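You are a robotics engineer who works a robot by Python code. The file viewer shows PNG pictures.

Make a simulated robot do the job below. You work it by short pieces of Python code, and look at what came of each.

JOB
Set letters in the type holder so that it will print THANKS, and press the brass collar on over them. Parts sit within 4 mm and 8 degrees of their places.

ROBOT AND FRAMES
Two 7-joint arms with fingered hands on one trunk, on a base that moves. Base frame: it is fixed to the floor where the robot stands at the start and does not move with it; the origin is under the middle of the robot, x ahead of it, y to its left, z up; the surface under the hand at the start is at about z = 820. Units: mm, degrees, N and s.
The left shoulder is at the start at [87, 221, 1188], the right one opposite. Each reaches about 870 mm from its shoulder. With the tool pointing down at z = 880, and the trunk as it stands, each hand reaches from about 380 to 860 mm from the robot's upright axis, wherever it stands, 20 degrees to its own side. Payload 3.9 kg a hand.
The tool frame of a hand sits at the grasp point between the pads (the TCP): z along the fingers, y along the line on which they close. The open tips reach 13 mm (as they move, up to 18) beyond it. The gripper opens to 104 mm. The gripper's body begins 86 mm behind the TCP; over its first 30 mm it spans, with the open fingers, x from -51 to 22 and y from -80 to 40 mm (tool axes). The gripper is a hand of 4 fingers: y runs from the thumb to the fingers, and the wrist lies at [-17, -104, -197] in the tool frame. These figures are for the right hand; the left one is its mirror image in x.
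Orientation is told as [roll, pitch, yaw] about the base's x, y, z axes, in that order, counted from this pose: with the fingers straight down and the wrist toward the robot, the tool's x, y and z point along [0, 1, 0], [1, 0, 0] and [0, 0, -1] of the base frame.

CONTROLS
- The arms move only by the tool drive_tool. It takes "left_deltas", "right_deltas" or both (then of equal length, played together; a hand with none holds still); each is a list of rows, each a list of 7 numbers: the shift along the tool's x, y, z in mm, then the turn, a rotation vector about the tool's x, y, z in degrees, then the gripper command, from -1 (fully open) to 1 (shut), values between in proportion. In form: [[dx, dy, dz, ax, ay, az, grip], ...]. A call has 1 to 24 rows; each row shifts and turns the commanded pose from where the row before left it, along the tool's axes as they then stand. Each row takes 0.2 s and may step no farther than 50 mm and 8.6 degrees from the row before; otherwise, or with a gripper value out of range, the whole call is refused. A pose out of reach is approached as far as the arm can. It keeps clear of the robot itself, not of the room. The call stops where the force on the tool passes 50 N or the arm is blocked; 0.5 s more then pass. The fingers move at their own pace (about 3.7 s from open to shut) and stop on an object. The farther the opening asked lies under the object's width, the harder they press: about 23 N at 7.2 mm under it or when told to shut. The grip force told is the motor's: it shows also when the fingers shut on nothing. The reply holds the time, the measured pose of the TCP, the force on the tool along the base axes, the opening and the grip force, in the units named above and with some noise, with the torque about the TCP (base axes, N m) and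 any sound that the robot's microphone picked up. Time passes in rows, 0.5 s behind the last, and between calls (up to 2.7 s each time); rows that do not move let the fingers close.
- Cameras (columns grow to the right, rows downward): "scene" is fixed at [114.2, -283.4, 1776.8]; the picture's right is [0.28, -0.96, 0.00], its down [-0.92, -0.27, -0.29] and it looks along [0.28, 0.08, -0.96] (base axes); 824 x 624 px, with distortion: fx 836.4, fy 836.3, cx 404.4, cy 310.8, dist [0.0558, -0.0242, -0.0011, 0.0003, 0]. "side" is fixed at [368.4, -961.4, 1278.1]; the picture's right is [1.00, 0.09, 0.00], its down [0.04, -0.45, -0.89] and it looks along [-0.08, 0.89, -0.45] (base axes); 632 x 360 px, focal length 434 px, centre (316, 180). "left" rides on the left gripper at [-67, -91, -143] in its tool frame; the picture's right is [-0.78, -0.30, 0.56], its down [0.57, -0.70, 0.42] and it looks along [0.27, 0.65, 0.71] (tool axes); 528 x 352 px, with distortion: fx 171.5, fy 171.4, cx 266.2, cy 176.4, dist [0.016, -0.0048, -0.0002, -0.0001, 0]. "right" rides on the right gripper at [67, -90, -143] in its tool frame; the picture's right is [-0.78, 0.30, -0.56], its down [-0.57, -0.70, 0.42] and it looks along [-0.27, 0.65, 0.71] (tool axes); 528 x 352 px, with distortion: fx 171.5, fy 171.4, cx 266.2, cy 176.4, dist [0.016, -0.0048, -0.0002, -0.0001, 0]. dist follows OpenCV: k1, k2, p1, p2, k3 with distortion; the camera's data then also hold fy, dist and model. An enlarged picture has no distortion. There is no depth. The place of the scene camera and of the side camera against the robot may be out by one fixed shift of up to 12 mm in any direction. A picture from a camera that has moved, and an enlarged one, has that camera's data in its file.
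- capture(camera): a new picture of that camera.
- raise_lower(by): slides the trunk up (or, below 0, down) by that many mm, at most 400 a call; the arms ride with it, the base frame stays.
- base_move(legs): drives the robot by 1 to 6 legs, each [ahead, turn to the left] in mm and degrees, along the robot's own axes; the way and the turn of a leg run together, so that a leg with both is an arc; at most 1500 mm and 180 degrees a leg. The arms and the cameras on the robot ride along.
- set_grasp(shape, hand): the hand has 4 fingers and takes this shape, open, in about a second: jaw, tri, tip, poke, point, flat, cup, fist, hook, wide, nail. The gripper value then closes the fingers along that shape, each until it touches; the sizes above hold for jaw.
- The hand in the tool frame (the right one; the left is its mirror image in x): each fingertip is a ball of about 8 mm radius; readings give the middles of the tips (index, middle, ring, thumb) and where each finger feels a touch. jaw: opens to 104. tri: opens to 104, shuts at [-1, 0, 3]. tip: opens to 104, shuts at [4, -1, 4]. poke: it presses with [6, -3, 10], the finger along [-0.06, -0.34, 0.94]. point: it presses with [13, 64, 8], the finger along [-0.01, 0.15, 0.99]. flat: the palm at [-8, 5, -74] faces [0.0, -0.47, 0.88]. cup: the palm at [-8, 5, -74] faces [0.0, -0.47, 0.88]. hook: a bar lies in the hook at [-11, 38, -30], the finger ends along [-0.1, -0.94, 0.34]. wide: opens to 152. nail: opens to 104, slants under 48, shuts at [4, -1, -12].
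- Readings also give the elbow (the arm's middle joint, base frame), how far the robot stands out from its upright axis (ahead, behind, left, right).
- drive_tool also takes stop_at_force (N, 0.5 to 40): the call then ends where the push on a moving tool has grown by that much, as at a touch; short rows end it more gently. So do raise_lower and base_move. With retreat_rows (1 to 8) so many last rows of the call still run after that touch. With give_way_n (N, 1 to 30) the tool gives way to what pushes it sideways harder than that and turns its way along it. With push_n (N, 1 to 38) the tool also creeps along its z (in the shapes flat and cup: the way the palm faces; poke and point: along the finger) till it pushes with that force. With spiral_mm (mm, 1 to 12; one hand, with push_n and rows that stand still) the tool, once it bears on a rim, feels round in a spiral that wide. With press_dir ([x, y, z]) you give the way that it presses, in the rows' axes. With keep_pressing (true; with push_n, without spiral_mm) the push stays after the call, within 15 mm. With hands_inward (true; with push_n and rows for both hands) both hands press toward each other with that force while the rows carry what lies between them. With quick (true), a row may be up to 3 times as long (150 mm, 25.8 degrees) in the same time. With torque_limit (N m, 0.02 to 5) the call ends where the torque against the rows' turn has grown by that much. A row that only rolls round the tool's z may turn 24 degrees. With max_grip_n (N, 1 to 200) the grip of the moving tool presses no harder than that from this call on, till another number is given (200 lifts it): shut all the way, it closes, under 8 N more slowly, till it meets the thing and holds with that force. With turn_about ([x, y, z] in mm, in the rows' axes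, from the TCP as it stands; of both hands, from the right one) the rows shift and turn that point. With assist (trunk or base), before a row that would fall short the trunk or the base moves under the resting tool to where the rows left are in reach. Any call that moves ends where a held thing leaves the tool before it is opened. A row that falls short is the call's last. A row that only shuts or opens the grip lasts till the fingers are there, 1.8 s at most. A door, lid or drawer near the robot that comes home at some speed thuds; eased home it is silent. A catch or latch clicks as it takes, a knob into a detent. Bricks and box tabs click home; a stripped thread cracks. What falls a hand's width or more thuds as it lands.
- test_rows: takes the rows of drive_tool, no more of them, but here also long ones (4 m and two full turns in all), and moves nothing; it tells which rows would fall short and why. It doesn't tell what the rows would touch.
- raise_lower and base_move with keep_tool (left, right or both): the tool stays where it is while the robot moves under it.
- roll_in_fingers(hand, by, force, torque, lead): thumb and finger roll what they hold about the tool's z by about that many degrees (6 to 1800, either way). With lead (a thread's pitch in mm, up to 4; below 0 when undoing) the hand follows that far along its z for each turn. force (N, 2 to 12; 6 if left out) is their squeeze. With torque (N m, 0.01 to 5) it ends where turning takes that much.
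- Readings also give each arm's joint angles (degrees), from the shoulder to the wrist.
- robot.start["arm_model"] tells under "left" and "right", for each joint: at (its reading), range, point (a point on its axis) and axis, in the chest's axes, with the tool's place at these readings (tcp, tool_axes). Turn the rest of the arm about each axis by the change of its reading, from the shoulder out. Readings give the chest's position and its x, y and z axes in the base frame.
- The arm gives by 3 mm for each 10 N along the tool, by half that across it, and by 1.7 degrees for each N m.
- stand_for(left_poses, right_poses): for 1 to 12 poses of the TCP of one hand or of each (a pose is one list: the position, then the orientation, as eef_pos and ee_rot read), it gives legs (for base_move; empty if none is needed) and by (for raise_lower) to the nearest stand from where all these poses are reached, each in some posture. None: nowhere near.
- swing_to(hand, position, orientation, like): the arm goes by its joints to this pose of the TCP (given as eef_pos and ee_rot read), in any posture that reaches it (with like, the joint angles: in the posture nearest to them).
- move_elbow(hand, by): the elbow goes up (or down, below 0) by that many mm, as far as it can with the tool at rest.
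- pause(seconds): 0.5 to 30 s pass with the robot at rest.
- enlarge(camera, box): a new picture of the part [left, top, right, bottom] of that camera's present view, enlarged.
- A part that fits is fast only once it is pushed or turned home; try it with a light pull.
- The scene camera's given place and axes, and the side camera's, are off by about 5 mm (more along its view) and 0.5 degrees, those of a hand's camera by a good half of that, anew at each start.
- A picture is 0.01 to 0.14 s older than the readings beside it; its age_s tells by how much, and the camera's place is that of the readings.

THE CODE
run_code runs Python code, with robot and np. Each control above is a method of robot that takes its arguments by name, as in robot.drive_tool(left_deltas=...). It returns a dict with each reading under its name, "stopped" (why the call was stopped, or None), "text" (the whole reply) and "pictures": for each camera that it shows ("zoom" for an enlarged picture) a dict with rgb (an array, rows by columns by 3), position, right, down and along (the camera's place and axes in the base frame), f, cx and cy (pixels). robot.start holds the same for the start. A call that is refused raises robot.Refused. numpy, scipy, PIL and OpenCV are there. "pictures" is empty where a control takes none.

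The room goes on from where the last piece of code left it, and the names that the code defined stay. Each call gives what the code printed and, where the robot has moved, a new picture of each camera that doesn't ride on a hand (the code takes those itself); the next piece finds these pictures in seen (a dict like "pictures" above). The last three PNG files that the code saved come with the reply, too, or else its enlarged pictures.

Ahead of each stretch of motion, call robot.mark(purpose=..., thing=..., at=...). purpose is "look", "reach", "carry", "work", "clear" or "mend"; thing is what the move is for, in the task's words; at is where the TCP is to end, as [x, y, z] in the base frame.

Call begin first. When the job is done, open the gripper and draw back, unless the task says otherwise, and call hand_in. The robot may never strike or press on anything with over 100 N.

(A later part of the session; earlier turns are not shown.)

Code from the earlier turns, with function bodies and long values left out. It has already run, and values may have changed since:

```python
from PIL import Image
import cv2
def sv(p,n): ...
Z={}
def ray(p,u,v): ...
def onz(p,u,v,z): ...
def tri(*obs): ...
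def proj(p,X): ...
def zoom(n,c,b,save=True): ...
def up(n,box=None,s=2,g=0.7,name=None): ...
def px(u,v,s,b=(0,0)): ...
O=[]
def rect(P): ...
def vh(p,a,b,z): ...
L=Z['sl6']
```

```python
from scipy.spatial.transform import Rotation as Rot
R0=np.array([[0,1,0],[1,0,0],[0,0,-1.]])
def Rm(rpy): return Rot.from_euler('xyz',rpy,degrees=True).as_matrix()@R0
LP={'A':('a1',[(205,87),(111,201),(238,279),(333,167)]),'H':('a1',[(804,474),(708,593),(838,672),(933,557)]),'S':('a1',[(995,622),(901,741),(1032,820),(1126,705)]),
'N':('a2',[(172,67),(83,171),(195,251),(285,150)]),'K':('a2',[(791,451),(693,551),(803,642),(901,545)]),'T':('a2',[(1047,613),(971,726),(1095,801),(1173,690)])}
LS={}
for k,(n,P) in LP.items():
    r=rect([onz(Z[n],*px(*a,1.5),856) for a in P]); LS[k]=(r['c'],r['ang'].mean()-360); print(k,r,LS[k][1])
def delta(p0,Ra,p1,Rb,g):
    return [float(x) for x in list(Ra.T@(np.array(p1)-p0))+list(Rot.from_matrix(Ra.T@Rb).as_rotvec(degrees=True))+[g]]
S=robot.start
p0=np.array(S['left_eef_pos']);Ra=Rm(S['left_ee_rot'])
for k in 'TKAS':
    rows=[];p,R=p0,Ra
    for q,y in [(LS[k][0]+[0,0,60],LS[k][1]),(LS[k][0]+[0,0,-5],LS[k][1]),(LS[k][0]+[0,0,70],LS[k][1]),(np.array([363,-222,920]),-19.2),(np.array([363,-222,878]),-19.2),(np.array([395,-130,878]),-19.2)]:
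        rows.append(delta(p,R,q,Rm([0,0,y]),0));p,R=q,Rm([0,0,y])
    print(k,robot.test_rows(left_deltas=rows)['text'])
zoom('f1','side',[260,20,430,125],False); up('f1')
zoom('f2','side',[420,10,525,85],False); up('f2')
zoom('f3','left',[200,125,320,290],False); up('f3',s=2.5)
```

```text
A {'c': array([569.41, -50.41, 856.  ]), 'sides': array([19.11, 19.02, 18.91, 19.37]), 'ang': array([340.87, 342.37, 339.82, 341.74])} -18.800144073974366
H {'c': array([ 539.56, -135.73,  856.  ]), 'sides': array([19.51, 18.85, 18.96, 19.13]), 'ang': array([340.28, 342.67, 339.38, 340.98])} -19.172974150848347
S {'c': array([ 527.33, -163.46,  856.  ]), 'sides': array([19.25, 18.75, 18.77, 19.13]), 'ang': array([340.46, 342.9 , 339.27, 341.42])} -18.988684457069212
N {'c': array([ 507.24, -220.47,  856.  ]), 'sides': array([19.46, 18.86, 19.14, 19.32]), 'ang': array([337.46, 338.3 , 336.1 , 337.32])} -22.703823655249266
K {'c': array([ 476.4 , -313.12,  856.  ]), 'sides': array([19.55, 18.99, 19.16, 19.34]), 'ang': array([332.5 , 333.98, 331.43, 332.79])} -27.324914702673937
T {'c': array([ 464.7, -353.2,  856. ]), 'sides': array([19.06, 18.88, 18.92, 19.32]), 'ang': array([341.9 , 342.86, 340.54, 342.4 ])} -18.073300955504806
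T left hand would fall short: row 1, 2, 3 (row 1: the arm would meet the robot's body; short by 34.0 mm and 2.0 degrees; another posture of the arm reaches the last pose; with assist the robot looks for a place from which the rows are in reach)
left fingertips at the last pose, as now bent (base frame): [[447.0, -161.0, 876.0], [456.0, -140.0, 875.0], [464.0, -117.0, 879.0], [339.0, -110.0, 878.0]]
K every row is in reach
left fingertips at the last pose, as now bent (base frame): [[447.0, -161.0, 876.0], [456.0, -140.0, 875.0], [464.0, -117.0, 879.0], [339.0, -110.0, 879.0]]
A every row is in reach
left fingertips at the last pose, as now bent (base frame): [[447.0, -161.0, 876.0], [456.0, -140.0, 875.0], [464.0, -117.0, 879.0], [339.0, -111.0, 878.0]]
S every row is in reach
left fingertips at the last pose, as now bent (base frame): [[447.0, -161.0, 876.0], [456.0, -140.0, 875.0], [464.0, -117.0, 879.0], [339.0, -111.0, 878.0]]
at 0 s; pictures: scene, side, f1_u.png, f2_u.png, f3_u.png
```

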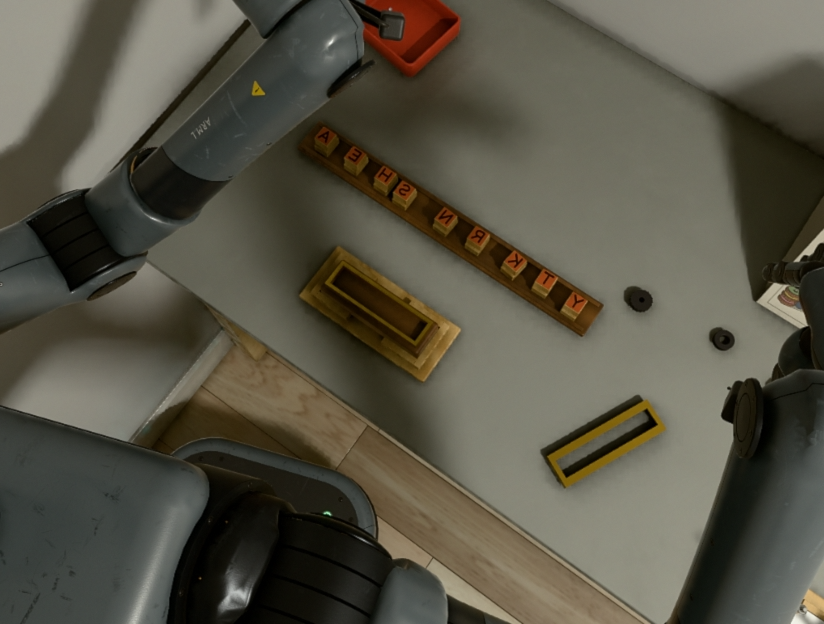

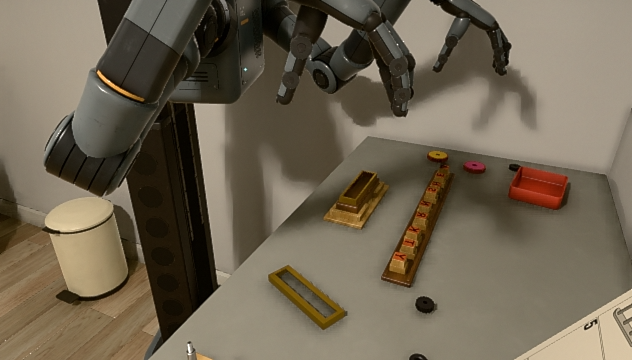

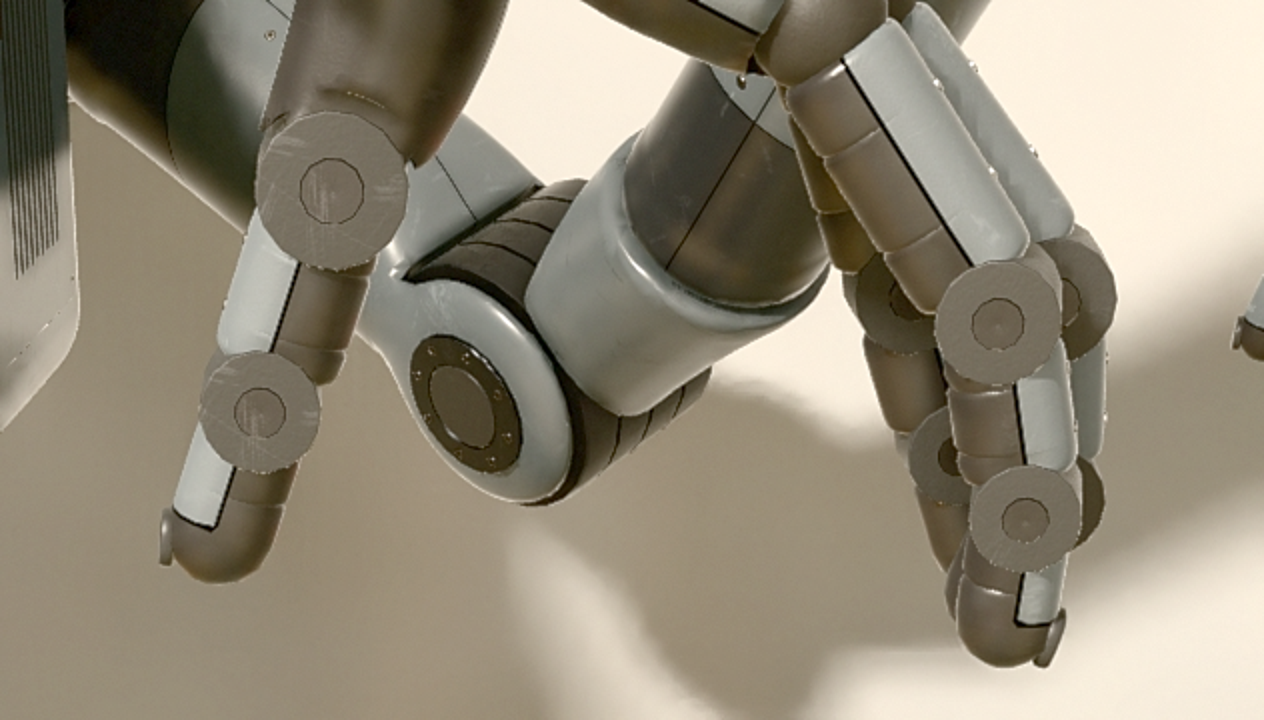

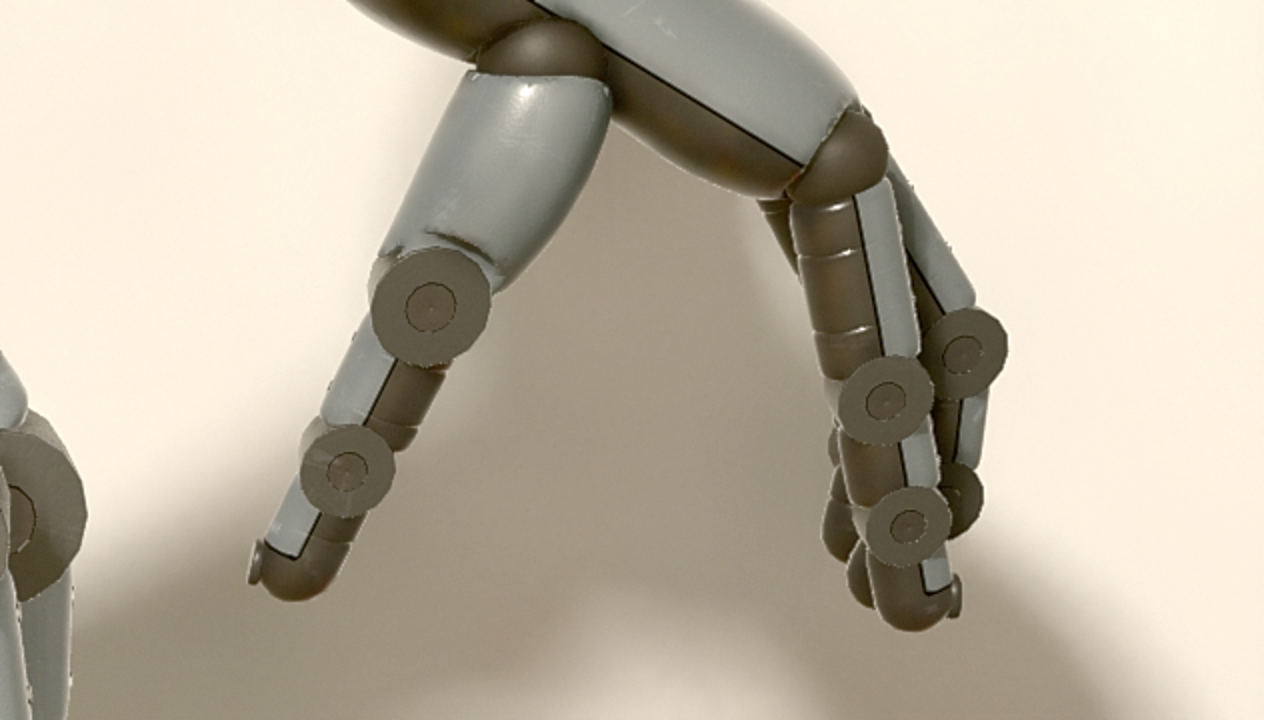

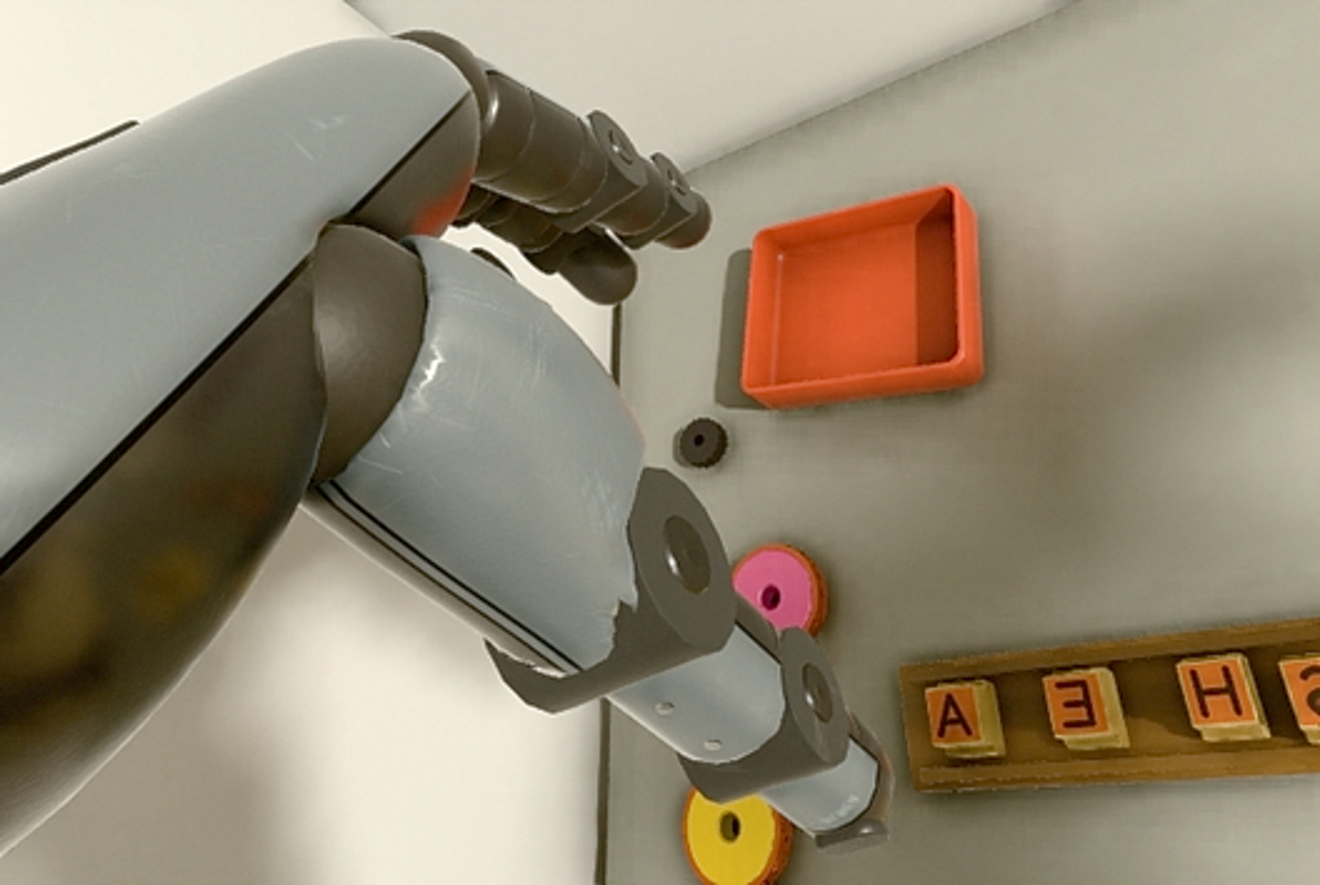

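```python
for i in range(4):
    r=robot.capture(camera='left'); p=r['pictures']['left']; print(r.get('clock'),r.get('left_eef_pos'),r.get('left_ee_rot'),r.get('left_fingertips'),p['position'],p['along'])
print(r['text'])
def Rt(yaw,lean=0,pitch=0): return Rm([lean,pitch,yaw])
for lean in [0,-5,-10,-15,-20]:
    rows=[];p,R=p0,Ra;k='T'
    for q,y in [(np.array([370,-203,920]),-19.2),(LS[k][0]+[0,0,40],LS[k][1]),(LS[k][0]+[0,0,-10],LS[k][1]),(LS[k][0]+[0,0,50],LS[k][1]),(np.array([363,-222,920]),-19.2),(np.array([363,-222,878]),-19.2),(np.array([395,-130,878]),-19.2)]:
        rows.append(delta(p,R,q,Rt(y,lean),0));p,R=q,Rt(y,lean)
    print(lean,Rt(-19,lean)@[17,-104,-197],robot.test_rows(left_deltas=rows)['text'])
```

```text
None None None None [ 487.8 -156.5 1233. ] [ 0.65  0.27 -0.71]
None None None None [ 487.8 -156.5 1233. ] [ 0.65  0.27 -0.71]
None None None None [ 487.8 -156.5 1233. ] [ 0.65  0.27 -0.71]
None None None None [ 487.8 -156.5 1233. ] [ 0.65  0.27 -0.71]
taken
0 [-92.8   49.93 197.  ] left hand would fall short: row 2, 3, 4 (row 2: the arm would meet the robot's body; short by 19.0 mm and 0.0 degrees; another posture of the arm reaches the last pose; with assist the robot looks for a place from which the rows are in reach)
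left fingertips at the last pose, as now bent (base frame): [[447.0, -161.0, 876.0], [456.0, -140.0, 875.0], [464.0, -117.0, 879.0], [339.0, -110.0, 878.0]]
-5 [-87.23  66.11 194.77] left hand would fall short: row 2, 3, 4 (row 2: the arm would meet the robot's body; short by 3.0 mm and 0.0 degrees; another posture of the arm reaches the last pose; with assist the robot looks for a place from which the rows are in reach)
left fingertips at the last pose, as now bent (base frame): [[447.0, -161.0, 877.0], [456.0, -140.0, 874.0], [463.0, -117.0, 876.0], [339.0, -111.0, 879.0]]
-10 [-81.75  82.03 191.06] every row is in reach
left fingertips at the last pose, as now bent (base frame): [[447.0, -161.0, 878.0], [455.0, -140.0, 873.0], [463.0, -117.0, 873.0], [339.0, -111.0, 879.0]]
-15 [-76.39  97.59 185.89] every row is in reach
left fingertips at the last pose, as now bent (base frame): [[447.0, -161.0, 879.0], [455.0, -141.0, 873.0], [463.0, -118.0, 870.0], [339.0, -111.0, 879.0]]
-20 [-71.2  112.67 179.31] every row is in reach
left fingertips at the last pose, as now bent (base frame): [[447.0, -161.0, 880.0], [455.0, -141.0, 872.0], [463.0, -119.0, 867.0], [339.0, -111.0, 878.0]]
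at 0 s; pictures: scene, side
```

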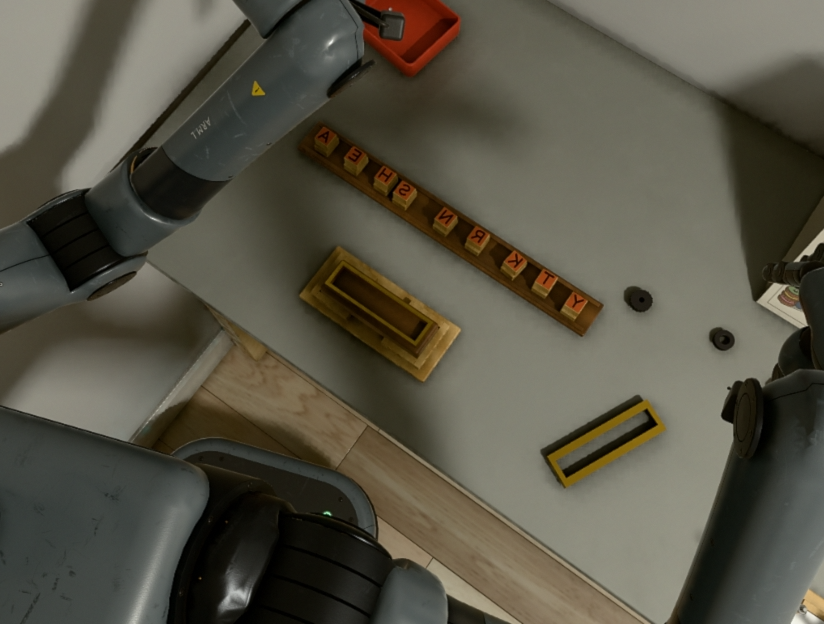

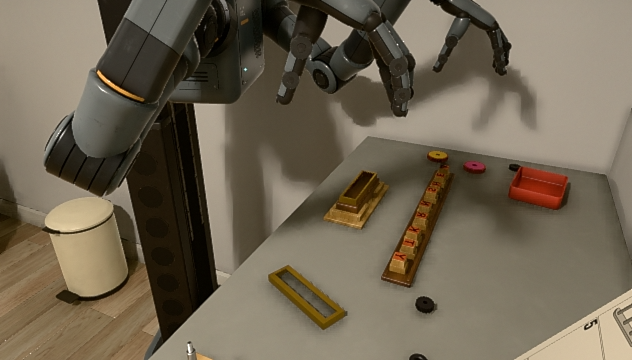

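```python
from scipy.optimize import least_squares
from scipy.ndimage import map_coordinates, gaussian_filter
LS['E']=(onz(Z['a1'],*px(519,376,1.5),856),-19); LS['R']=(onz(Z['a2'],*px(471,325,1.5),856),-19); LS['Y']=(onz(Z['l2'],666,449,856),-19)
def zoom_at(cam,X,half,base=None):
    base=base or robot.capture(camera=cam)['pictures'][cam]
    u,v=proj(base,X)[0]; H,W=base['rgb'].shape[:2]
    hw=half*W/H
    b=[max(0,u-hw),max(0,v-half),min(W,u+hw),min(H,v+half)]
    return robot.enlarge(camera=cam,box=[int(round(x)) for x in b])['pictures']['zoom']
def orange(rgb):
    im=gaussian_filter(rgb.astype(float),(0.7,0.7,0))
    return (im[...,0]-im[...,1])/(im[...,0]+im[...,1]+15)
def quads(p,thr=0.24,amin=150):
    m=((orange(p['rgb'])>thr)&(p['rgb'][...,0]>70)).astype(np.uint8)
    return m
V={}
for cam,half,groups in [('scene',52,['AE','HS','NR','KTY']),('side',30,['AEHS','NR','KTY']),('left',30,['AEHS','NR']),('right',30,['AEHS','NRK','TY'])]:
    base=robot.capture(camera=cam)['pictures'][cam]
    for g in groups:
        V[(cam,0,g)]=zoom_at(cam,np.mean([LS[k][0] for k in g],0),half,base)
def mont(ims,name,cols=2,g=0.75):
    H=max(i.shape[0] for i in ims);W=max(i.shape[1] for i in ims);n=len(ims);rows=(n+cols-1)//cols
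    M=np.zeros((rows*H,cols*W,3),np.uint8)
    for j,i in enumerate(ims): M[j//cols*H:j//cols*H+i.shape[0],j%cols*W:j%cols*W+i.shape[1]]=(np.clip(i/255*1.15,0,1)**g*255)
    Image.fromarray(M).save(name+'.png')
ks=[k for k in V if k[0]!='scene']
mont([V[k]['rgb'] for k in ks],'m')
mont([np.repeat(np.clip(orange(V[k]['rgb'])*600,0,255)[...,None],3,2) for k in ks],'m2',g=1)
```

```text
at 0 s; pictures: m.png, m2.png
```

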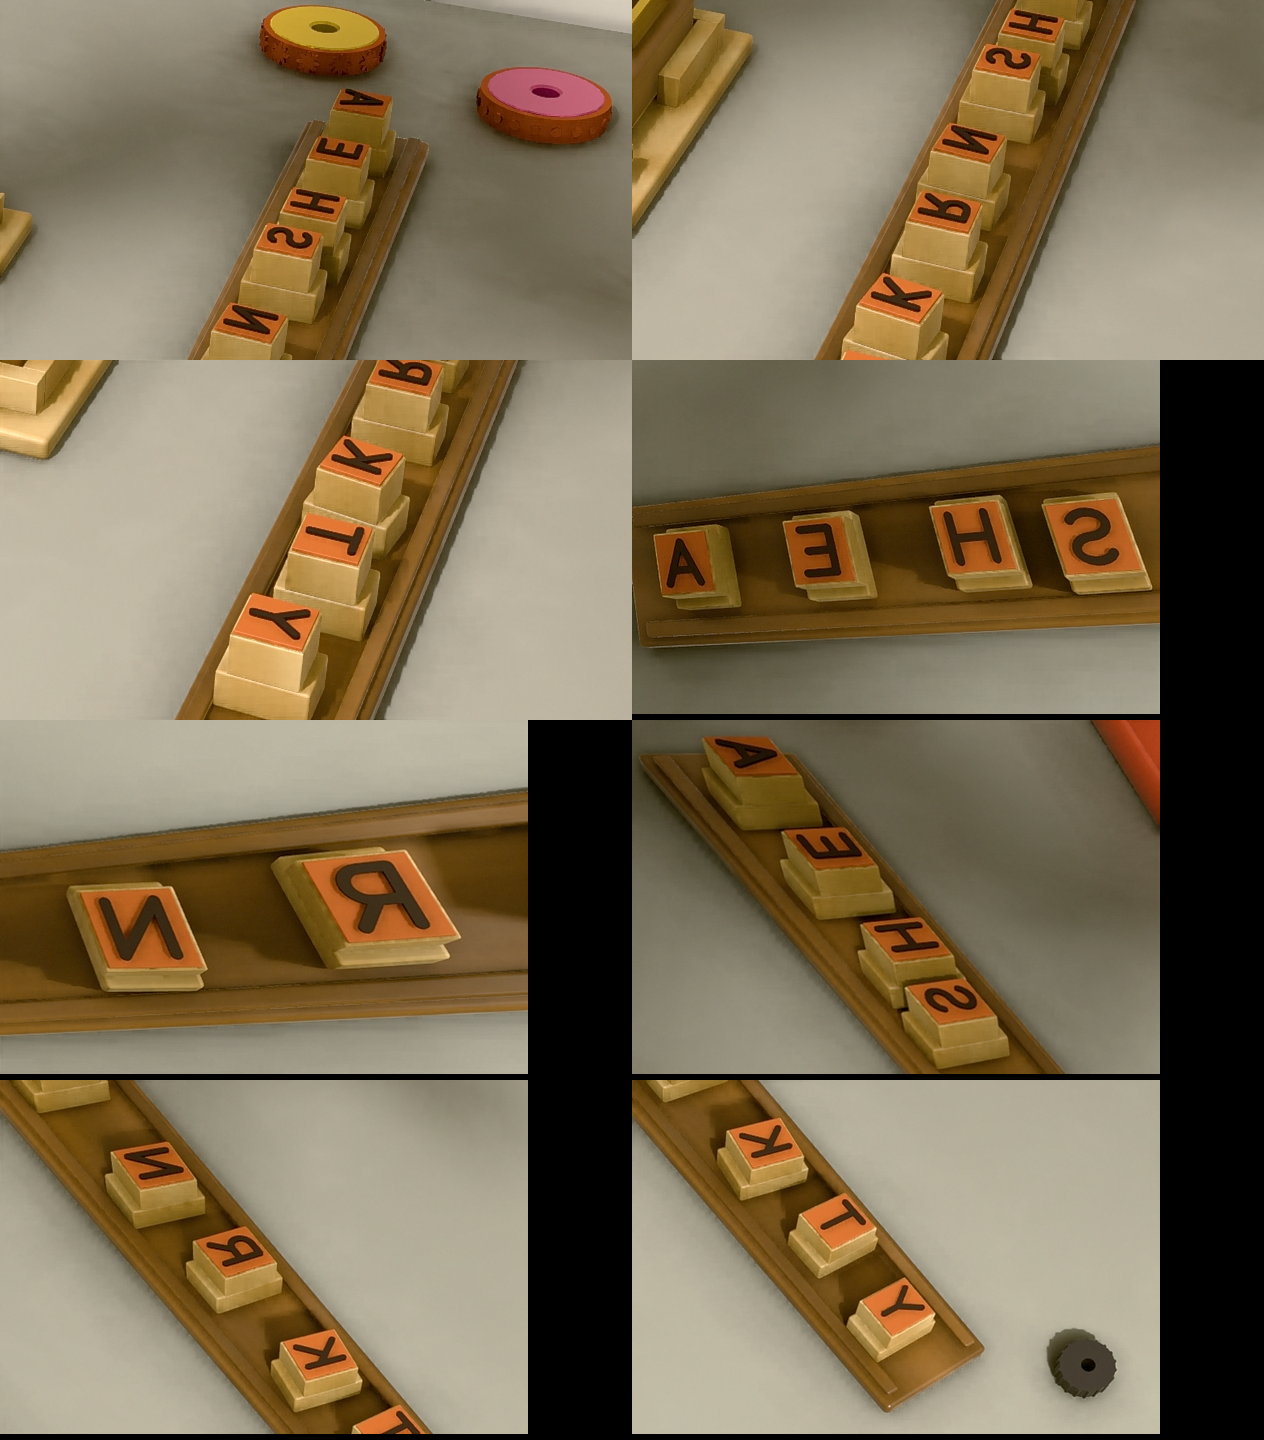

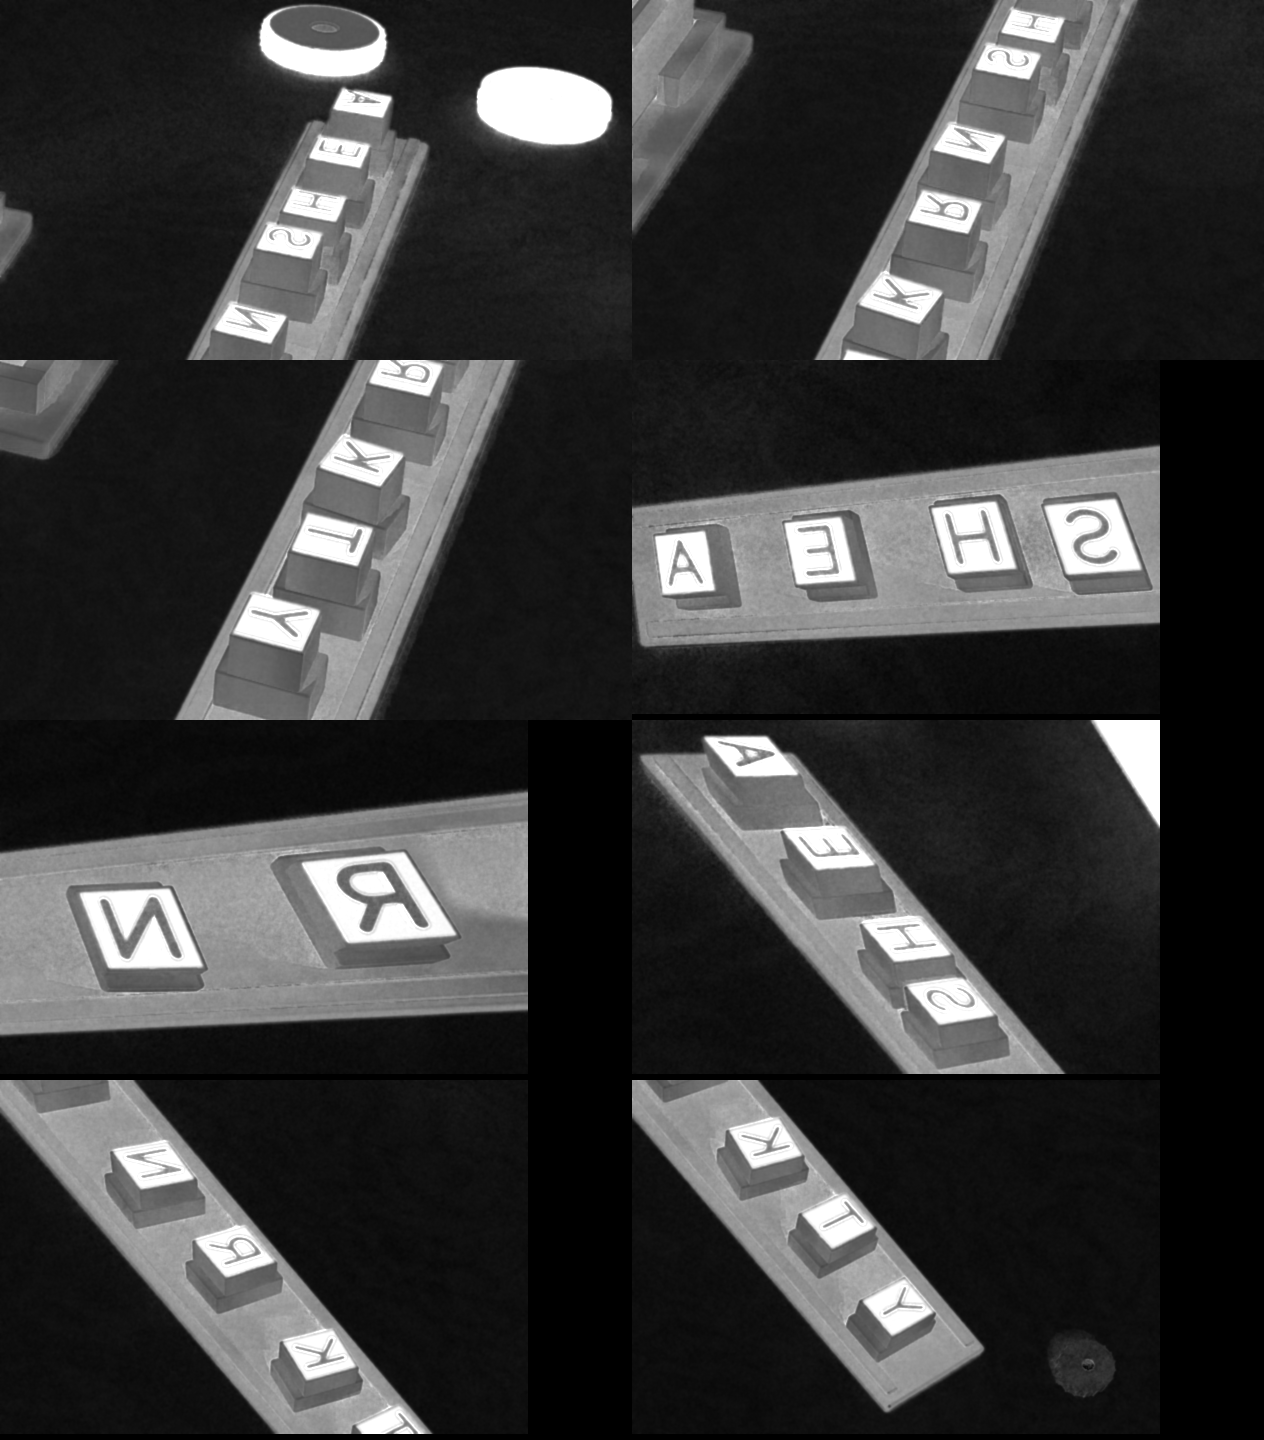

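```python
def Rz(a): return Rot.from_euler('z',a,degrees=True).as_matrix()
def face(c,yaw,a=9.0,b=8.8): return np.array(c)+np.array([[a,b,0],[-a,b,0],[-a,-b,0],[a,-b,0]])@Rz(yaw).T
def findquad(p,pred,thr=0.345,maxd=60):
    s=3
    o=cv2.resize(orange(p['rgb']),None,fx=s,fy=s,interpolation=cv2.INTER_CUBIC)
    m=(o>thr).astype(np.uint8); m=cv2.morphologyEx(m,cv2.MORPH_OPEN,np.ones((5,5),np.uint8))
    cs,_=cv2.findContours(m,cv2.RETR_EXTERNAL,cv2.CHAIN_APPROX_NONE)
    A=cv2.contourArea(pred.astype(np.float32));best=None
    for c in cs:
        h=cv2.convexHull(c);a=cv2.contourArea(h)/s/s
        if a<0.55*A or a>1.6*A: continue
        M=cv2.moments(h);ce=(np.array([M['m10'],M['m01']])/M['m00']+.5)/s-.5
        d=np.linalg.norm(ce-pred.mean(0))
        if d<maxd and (best is None or d<best[0]): best=(d,ce,(c[:,0]+.5)/s-.5)
    if best is None: return None
    q=pred-pred.mean(0)+best[1];P=best[2]
    for tol in [max(4,0.12*A**.5),3,1.5,1]:
        Ls=[]
        for i in range(4):
            a,b=q[i],q[(i+1)%4];l=np.linalg.norm(b-a);t=(b-a)/l;n=np.array([-t[1],t[0]])
            u=(P-a)@t/l;w=(P-a)@n;sel=(u>.08)&(u<.92)&(abs(w)<tol)
            if sel.sum()<10: return None
            vx,vy,x0,y0=cv2.fitLine(P[sel].astype(np.float32),cv2.DIST_L1,0,.01,.01)[:,0]
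            Ls.append(np.cross([x0,y0,1],[x0+vx,y0+vy,1]))
        q=np.array([(lambda x:x[:2]/x[2])(np.cross(Ls[i-1],Ls[i])) for i in range(4)])
    H,W=p['rgb'].shape[:2]
    if (q<1).any() or (q[:,0]>W-2).any() or (q[:,1]>H-2).any(): return None
    return q
CAL={c:np.zeros(6) for c in ['scene','side','left','right']}
def cor(p,cam,x=None):
    x=CAL[cam] if x is None else x
    B=np.c_[p['right'],p['down'],p['along']]; U,_,Vt=np.linalg.svd(B);B=U@Vt
    B2=B@Rot.from_rotvec(x[3:],degrees=True).as_matrix()
    q=dict(p);q.update(position=p['position']+B@x[:3],right=B2[:,0],down=B2[:,1],along=B2[:,2]);return q
OBS=[]
off={'scene':[0,0,0],'side':[3,0,0],'left':[0,0,-3],'right':[-4,5,-3]}
for (cam,t,g),p in V.items():
    for k in g:
        pred=proj(p,face(LS[k][0]+off[cam],LS[k][1]));q=findquad(p,pred)
        if q is None: print(cam,k,None);continue
        OBS.append((cam,t,k,p,q)); r=rect([onz(p,*a,856) for a in q]); print(cam,k,r['c']-LS[k][0],r['sides'],round(r['ang'].mean()-360,1))
```

```text
scene A [0.12 0.16 0.  ] [18.03 17.83 18.01 17.84] -19.3
scene E [0.03 0.12 0.  ] [18.02 17.73 17.97 17.79] -19.3
scene H [0.23 0.22 0.  ] [17.94 17.57 17.96 17.69] -19.4
scene S [0.14 0.18 0.  ] [17.9  17.48 17.98 17.58] -19.3
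scene N [0.38 0.14 0.  ] [17.99 17.49 17.93 17.63] -22.8
scene R [0.14 0.14 0.  ] [17.94 17.49 17.9  17.44] -19.3
scene K [ 0.5  -0.08  0.  ] [17.49 17.3  17.54 17.29] -27.1
scene T [ 0.28 -0.14  0.  ] [17.54 17.21 17.44 17.26] -18.2
scene Y [ 0.23 -0.01  0.  ] [16.37 17.18 17.57 17.31] -18.3
side A [5.39 6.63 0.  ] [18.03 16.74 17.83 19.5 ] -17.0
side E [4.94 6.17 0.  ] [17.54 18.93 18.03 18.88] -20.1
side H [4.23 4.37 0.  ] [17.8  16.75 17.86 16.82] -19.4
side S [4.1  4.81 0.  ] [17.93 18.18 17.83 18.86] -18.9
side N [3.22 2.67 0.  ] [18.04 15.72 17.98 16.2 ] -22.4
side R [3.08 3.24 0.  ] [17.99 18.62 17.86 18.75] -19.4
side K [2.82 2.46 0.  ] [18.21 18.63 18.24 18.56] -27.2
side T [2.22 1.9  0.  ] [17.94 18.71 17.92 18.28] -18.6
side Y [2.01 1.55 0.  ] [17.95 18.9  17.89 18.04] -20.2
left A [-0.5   6.12  0.  ] [17.87 17.67 17.85 17.79] -19.6
left E [-0.96  5.68  0.  ] [17.92 17.63 17.93 17.75] -19.5
left H [-1.15  5.26  0.  ] [17.81 17.68 17.92 17.72] -19.5
left S [-1.54  4.91  0.  ] [17.88 17.68 17.91 17.71] -19.4
left N [-1.79  4.14  0.  ] [17.9  17.95 17.91 18.01] -22.9
left R [-2.4   3.57  0.  ] [17.94 18.12 17.88 18.15] -19.4
right A [-5.74  9.08  0.  ] [17.86 18.25 17.94 18.35] -19.0
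right E [-5.91  9.31  0.  ] [17.1  19.46 18.   19.79] -18.6
right H [-5.77  8.99  0.  ] [17.7  19.97 17.81 19.76] -19.7
right S [-6.07  8.45  0.  ] [17.7  19.03 17.75 19.  ] -19.4
right N [-6.02  7.93  0.  ] [17.69 18.87 17.74 18.85] -23.1
right R [-6.69  7.72  0.  ] [16.56 18.88 17.89 18.87] -18.0
right K [-6.9   6.77  0.  ] [15.33 17.27 17.83 17.41] -25.3
right T [-7.23  6.35  0.  ] [16.7  17.09 16.83 17.14] -18.4
right Y [-7.2   6.14  0.  ] [16.56 17.12 16.86 17.12] -19.1
at 0 s; pictures: none, as the robot has not moved
```

```python
ST=dict(robot.start); LOG=[]
CMD={h:(np.array(ST[h+'_eef_pos'],float),Rm(ST[h+'_ee_rot'])) for h in ['left','right']}
def G(w): return float(np.clip(1-w/52,-1,1))
def show(h,r=None):
    r=r or ST
    print('t',r['clock'],'stop',r['stopped'],'| pos',r[h+'_eef_pos'],'rot',r[h+'_ee_rot'],'F',r[h+'_contact_force'],'T',r[h+'_wrist_torque'],'w',r[h+'_width'],'gf',r[h+'_finger_force'],'\n   tips',r[h+'_fingertips'],{k:v for k,v in r.items() if ('touch' in k or 'sound' in k or 'mean' in k or 'hear' in k)},'cmd',CMD[h][0])
def upd(r):
    global ST
    ST=r; LOG.append({k:v for k,v in r.items() if k!='pictures'})
def meas(h): return np.array(ST[h+'_eef_pos'],float),Rm(ST[h+'_ee_rot'])
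def path(p0,Ra,pts,Rb,step=34,n=None,rad=25):
    P=[np.array(p0,float)]+[np.array(p,float) for p in pts];D=[P[0]]
    for i in range(1,len(P)-1):
        a,b,c=P[i-1],P[i],P[i+1];la,lc=np.linalg.norm(a-b),np.linalg.norm(c-b)
        s=b+(a-b)/la*min(rad,la*.45);e=b+(c-b)/lc*min(rad,lc*.45)
        D+=[(1-t)**2*s+2*t*(1-t)*b+t*t*e for t in np.linspace(0,1,12)]
    D=np.array(D+[P[-1]]);L=np.r_[0,np.cumsum(np.linalg.norm(np.diff(D,axis=0),axis=1))]
    rv=Rot.from_matrix(Ra.T@Rb).as_rotvec(degrees=True)
    l0=np.linalg.norm(P[1]-P[0])*.6 if len(P)>2 else 0
    n=n or int(max(2,np.ceil(L[-1]*1.4/step),np.ceil(np.linalg.norm(rv)*1.7/8)))
    out=[]
    for t in np.arange(1,n+1)/n:
        s=.75*(3*t*t-2*t**3)+.25*t
        f=np.clip((s*L[-1]-l0)/(L[-1]-l0),0,1) if L[-1]>1e-6 else s
        out.append((np.array([np.interp(s*L[-1],L,D[:,j]) for j in range(3)]),Ra@Rot.from_rotvec(rv*f,degrees=True).as_matrix()))
    return out
def mkrows(h,pts,Rb,g,hold=0,**k):
    p,R=CMD[h];Rb=R if Rb is None else Rb;rows=[]
    for q,Q in path(p,R,pts,Rb,**k): rows.append(delta(p,R,q,Q,g));p,R=q,Q
    return rows+[[0,0,0,0,0,0,g]]*hold,(p,R)
def go(h,pts,Rb,g,hold=0,step=34,n=None,rad=25,**kw):
    rows,end=mkrows(h,pts,Rb,g,hold,step=step,n=n,rad=rad)
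    r=robot.drive_tool(**{h+'_deltas':rows},**kw);upd(r);CMD[h]=end
    if r['stopped']: CMD[h]=meas(h)
    show(h);return r
def mark(pu,th,at): robot.mark(purpose=pu,thing=th,at=[float(round(x,1)) for x in at])
LEAN=-11
tgt=LS['S'][0]+[-2,9,32]
mark('reach','letter S',tgt-[0,0,35])
upd(robot.set_grasp(shape='tip',hand='left')); print(ST['text'])
```

```text
clock: 0.9
left_eef_pos: [576.6, -88.9, 1088.9]
left_ee_rot: [0.0, -0.1, 0.0]
left_contact_force: [-0.2, 0.1, 0.4]
left_wrist_torque: [-0.01, -0.01, 0.01]
left_width: 98.1
left_finger_force: 0.0
left_shape: tip
left_fingertips: [[-12.5, 58.4, 2.9], [10.6, -3.4, -41.8], [29.8, -7.7, -48.5], [0.0, -60.0, 1.2]]
left_joint angles: [56.9, -14.3, -24.4, 88.0, -7.8, -111.5, 40.8]
left_elbow: [301.0, 97.2, 1035.9]
right_eef_pos: [346.1, -512.0, 1148.7]
right_ee_rot: [0.0, 0.0, 0.0]
right_contact_force: [-0.1, 0.8, 0.1]
right_wrist_torque: [0.02, -0.04, -0.02]
right_width: 103.8
right_finger_force: 0.1
right_shape: jaw
right_fingertips: [[11.7, 59.0, 3.1], [-11.1, 59.5, 3.6], [-34.5, 58.7, 0.4], [-0.4, -59.7, 0.4]]
right_joint angles: [-12.9, 60.5, 62.7, 127.0, 82.8, -108.1, 8.7]
right_elbow: [36.1, -488.8, 1061.3]
trunk travel left (down, up): [-632.0, 308.0]
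robot x, y, heading: [-2.4, -0.8, -0.1]
stands out: [645.0, 235.0, 302.0, 567.0]
chest position: [0.2, -0.4, 1177.7]
chest axes: [[1.0, 0.0, -0.0001], [0.0, 1.0, 0.0002], [0.0001, -0.0002, 1.0]]
at 1 s; pictures: scene, side
```

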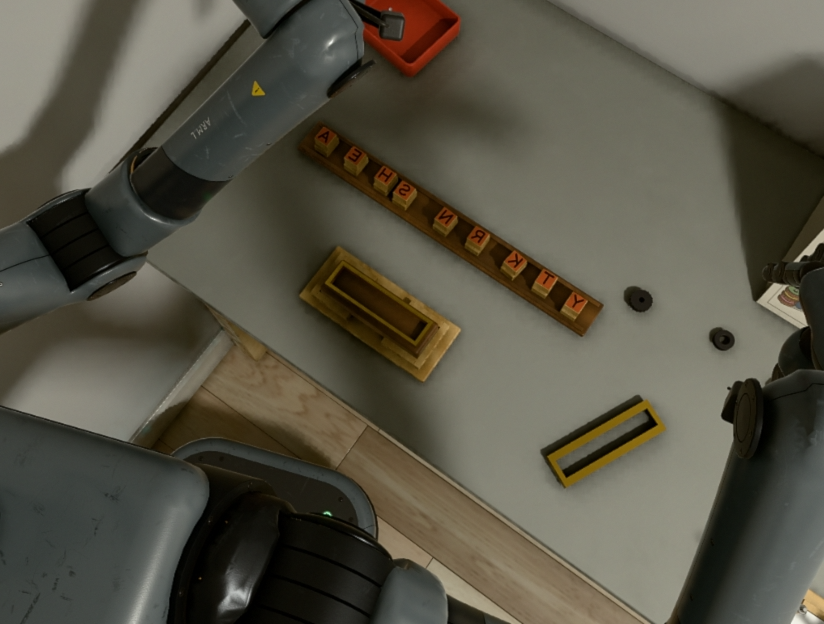

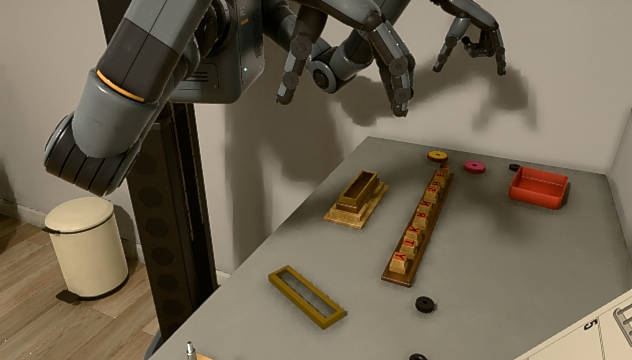

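```python
def RL(yaw,lean=-6,skew=11,pitch=0): return Rz(yaw)@Rot.from_euler('x',lean,degrees=True).as_matrix()@Rot.from_euler('y',pitch,degrees=True).as_matrix()@Rz(skew)@R0
r=go('left',[tgt+[0,0,50],tgt],RL(-19.3),G(34),n=12)
print(r['text'])
def tips(h):
    p,R=meas(h); return p+np.array(ST[h+'_fingertips'])@R.T
print(tips('left'))
mid=tips('left')[[0,3]].mean(0)
Z['t_side']=zoom_at('side',mid-[0,0,12],30);Z['t_scene']=zoom_at('scene',mid-[0,0,12],52);Z['t_left']=zoom_at('left',mid-[0,0,12],45);Z['t_right']=zoom_at('right',mid-[0,0,12],30)
mont([Z[k]['rgb'] for k in ['t_side','t_left','t_right']]+[robot.capture(camera='left')['pictures']['left']['rgb']],'m'); up('t_scene',s=1)
```

```text
t 3.7 stop stopped in row 12 (left hand): the arm was blocked (forearm on something outside); the commanded pose is now the measured one | pos [523.9, -156.8, 910.8] rot [-4.5, 1.1, -6.9] F [0.1, -0.1, -0.1] T [-0.05, -0.03, 0.01] w 32.4 gf 0.1 
   tips [[-9.1, 23.4, 4.8], [10.2, -2.9, -45.5], [29.9, -7.1, -53.8], [-0.4, -26.0, 2.2]] {} cmd [ 523.9 -156.8  910.8]
clock: 3.7
left_eef_pos: [523.9, -156.8, 910.8]
left_ee_rot: [-4.5, 1.1, -6.9]
left_contact_force: [0.1, -0.1, -0.1]
left_wrist_torque: [-0.05, -0.03, 0.01]
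left_width: 32.4
left_finger_force: 0.1
left_shape: tip
left_fingertips: [[-9.1, 23.4, 4.8], [10.2, -2.9, -45.5], [29.9, -7.1, -53.8], [-0.4, -26.0, 2.2]]
left_joint angles: [54.0, 10.7, -63.7, 96.4, 20.2, -88.9, 76.3]
left_elbow: [322.8, 208.5, 1019.6]
right_eef_pos: [346.3, -512.4, 1148.3]
right_ee_rot: [0.0, 0.0, 0.0]
right_contact_force: [-0.8, 0.1, -0.8]
right_wrist_torque: [0.0, 0.02, 0.0]
right_width: 103.8
right_finger_force: 0.1
right_shape: jaw
right_fingertips: [[11.7, 59.0, 3.1], [-11.1, 59.5, 3.6], [-35.4, 60.1, 0.4], [-0.4, -59.7, 0.4]]
right_joint angles: [-13.0, 60.5, 62.7, 127.0, 82.7, -108.1, 8.6]
right_elbow: [36.1, -488.8, 1061.3]
left joints allow a turn about the tool's z of: [150.0, -50.0]
the left forearm leant on something, up to 19 N
trunk travel left (down, up): [-632.0, 308.0]
robot x, y, heading: [-2.4, -0.8, -0.1]
stands out: [575.0, 235.0, 294.0, 567.0]
chest position: [0.2, -0.6, 1178.0]
chest axes: [[1.0, 0.0, -0.0001], [0.0, 1.0, 0.0004], [0.0001, -0.0004, 1.0]]
stops so far: 1
stopped in row 12 (left hand): the arm was blocked (forearm on something outside); the commanded pose is now the measured one
[[ 545.91 -168.98  906.28]
 [ 523.52 -142.92  955.41]
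 [ 521.92 -122.28  962.22]
 [ 497.98 -154.24  909.14]]
at 4 s; pictures: scene, side, m.png, t_scene_u.png
```

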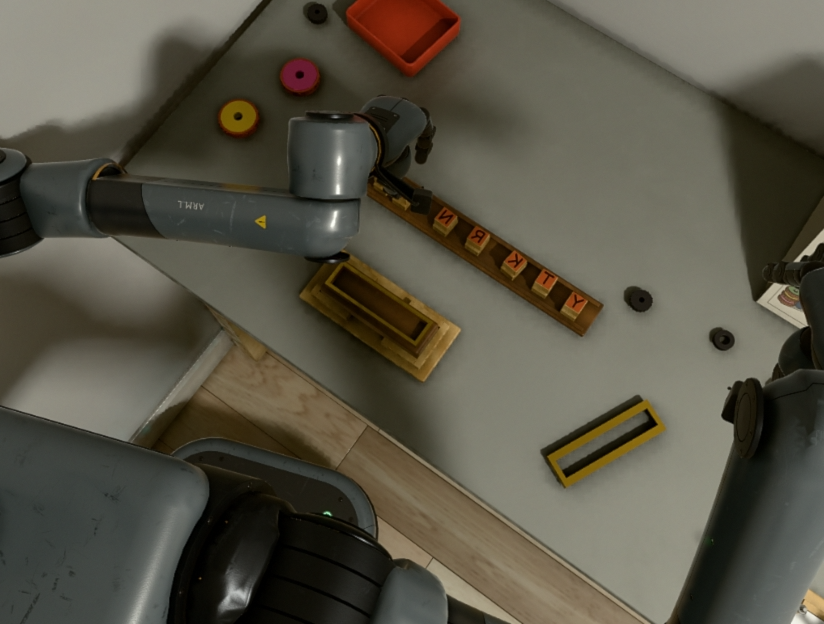

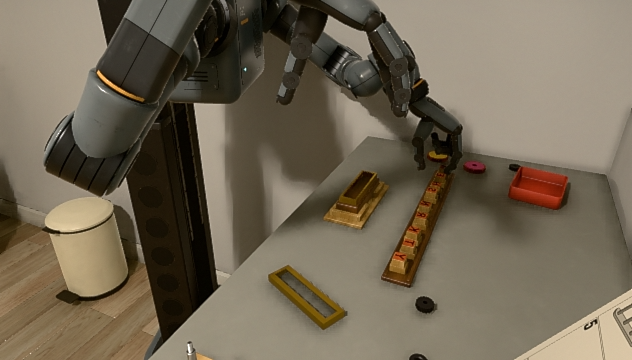

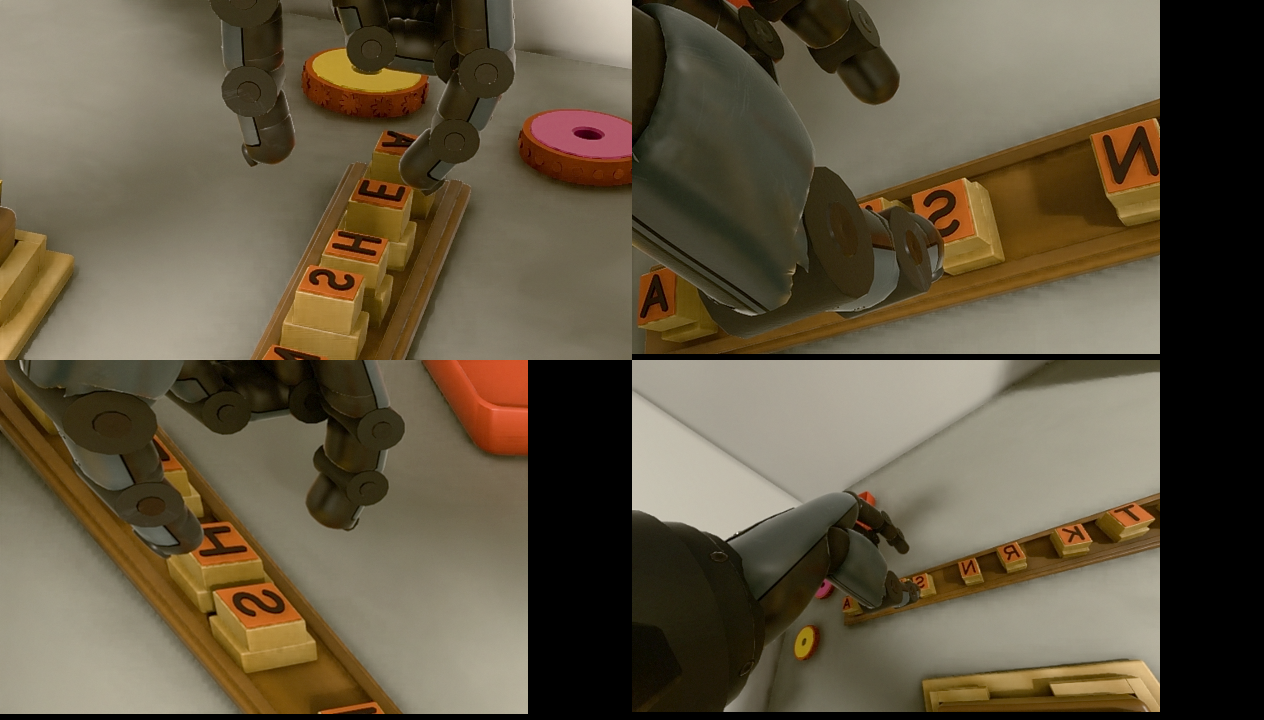

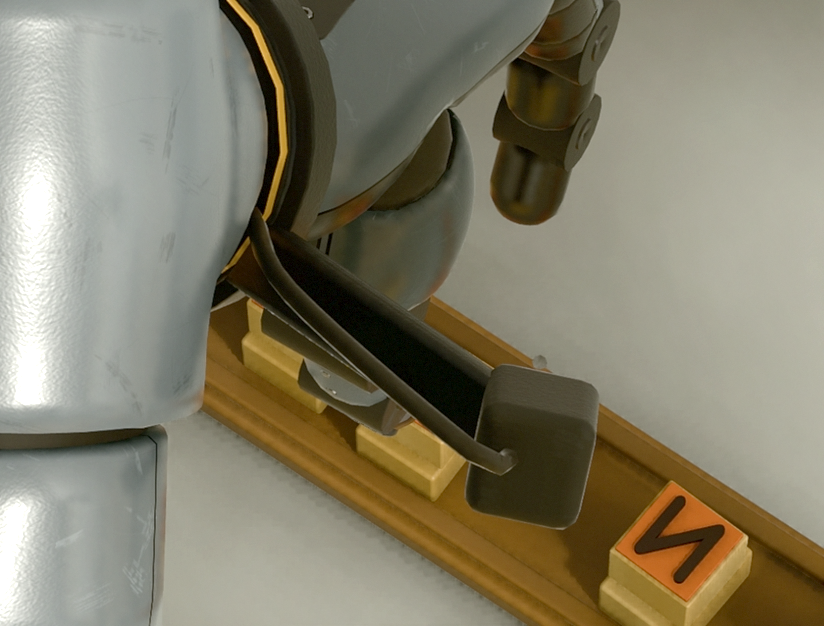

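```python
S0=robot.start['pictures']
print('floor line',onz(S0['scene'],236,345,0),onz(S0['scene'],155,445,0))
print('table left edge',onz(seen['scene'],268,3,824),onz(seen['scene'],128,165,824),onz(S0['side'],368,137,824),onz(S0['side'],607,175,824))
print('table back edge',onz(S0['scene'],550,0,824),onz(S0['scene'],820,157,824))
print('table front edge',onz(S0['scene'],150,262,824),onz(S0['scene'],650,620,824))
AM=robot.start['arm_model']
def fk(h,q,chest=None):
    m=AM[h];chest=np.array(ST['chest position']) if chest is None else chest
    R=np.eye(3);t=np.zeros(3);pts=[]
    for i in range(7):
        a=np.array(m['axis'][i]);a/=np.linalg.norm(a);p=np.array(m['point'][i]);pts.append(R@p+t+chest)
        Ri=Rot.from_rotvec(a*(q[i]-m['at'][i]),degrees=True).as_matrix();t=t+R@(p-Ri@p);R=R@Ri
    return R@np.array(m['tcp'])+t+chest,R@np.array(m['tool_axes']).T,np.array(pts)
print(fk('left',ST['left_joint angles']))
r=robot.test_rows(left_deltas=[[0,0,-100,0,0,0,0]]);print(r.keys(),r['text'])
base=robot.capture(camera='left')['pictures']['left']
for g in ['NR','KT']:
    p=V[('left',1,g)]=zoom_at('left',np.mean([LS[k][0] for k in g],0)+[-2,6,-3],42,base)
    for k in g:
        q=findquad(p,proj(p,face(LS[k][0]+[-2,6,-3],LS[k][1])))
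        if q is not None:
            OBS.append(('left',1,k,p,q)); r=rect([onz(p,*a,856) for a in q]); print(k,r['c']-LS[k][0],r['sides'],round(r['ang'].mean()-360,1))
TIP1=tips('left')
def balls(p,T,rad=8,s=2,g=0.6):
    im=(np.clip(p['rgb']/255*1.15,0,1)**g*255).astype(np.uint8);im=cv2.resize(im,None,fx=s,fy=s,interpolation=cv2.INTER_CUBIC)
    for X in T:
        d=X-p['position'];d/=np.linalg.norm(d);a=np.cross(d,[0,1,.3]);a/=np.linalg.norm(a);b=np.cross(d,a)
        for u,v in proj(p,[X+rad*(a*np.cos(t)+b*np.sin(t)) for t in np.linspace(0,6.28,24)]+[X]): cv2.circle(im,(int(round((u+.5)*s-.5)),int(round((v+.5)*s-.5))),1,(0,255,255),-1)
    return im
for k in ['t_side','t_right','t_left']:
    Image.fromarray(balls(Z[k],TIP1[[0,3]])).save(k+'.png'); print(k,proj(Z[k],TIP1[[0,3]]))
print(proj(Z['t_scene'],TIP1[[0,3]]))
```

```text
floor line [453.32 198.82   0.  ] [200.98 288.73   0.  ]
table left edge [750.49  89.89 824.  ] [477.63 181.12 824.  ] [407.11 211.81 824.  ] [966.17  17.83 824.  ]
table back edge [ 859.09 -268.17  824.  ] [ 726.77 -642.83  824.  ]
table front edge [364.86 108.82 824.  ] [ 134.85 -548.56  824.  ]
(array([ 524.91, -157.05,  908.02]), array([[ 0.12,  0.99, -0.03],
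       [ 0.99, -0.12, -0.08],
       [-0.08, -0.02, -1.  ]]), array([[  70.  ,  153.2 , 1178.  ],
       [  86.61,  220.25, 1186.08],
       [ 156.37,  225.75, 1134.83],
       [ 324.48,  209.79, 1019.21],
       [ 358.39,  102.06, 1024.1 ],
       [ 428.93, -112.53, 1104.54],
       [ 460.5 , -119.94, 1060.14]]))
dict_keys(['stopped', 'text', 'every row is in reach', 'left fingertips at the last pose, as now bent (base frame)', 'pictures']) every row is in reach
left fingertips at the last pose, as now bent (base frame): [[550.0, -160.0, 1006.0], [527.0, -133.0, 1055.0], [526.0, -114.0, 1061.0], [502.0, -145.0, 1007.0]]
N [-3.19  4.57  0.  ] [17.9  17.64 17.97 17.61] -23.0
R [-3.66  4.51  0.  ] [18.03 17.92 17.98 17.92] -19.5
K [-3.51  4.17  0.  ] [17.52 18.1  17.4  18.08] -27.3
t_side [[398.63 164.81]
 [246.66 132.3 ]]
t_right [[337.92 145.57]
 [174.08 160.42]]
t_left [[232.65  86.12]
 [261.48 257.44]]
[[484.5  189.62]
 [339.06 384.05]]
at 4 s; pictures: scene, side, t_side.png, t_right.png, t_left.png
```

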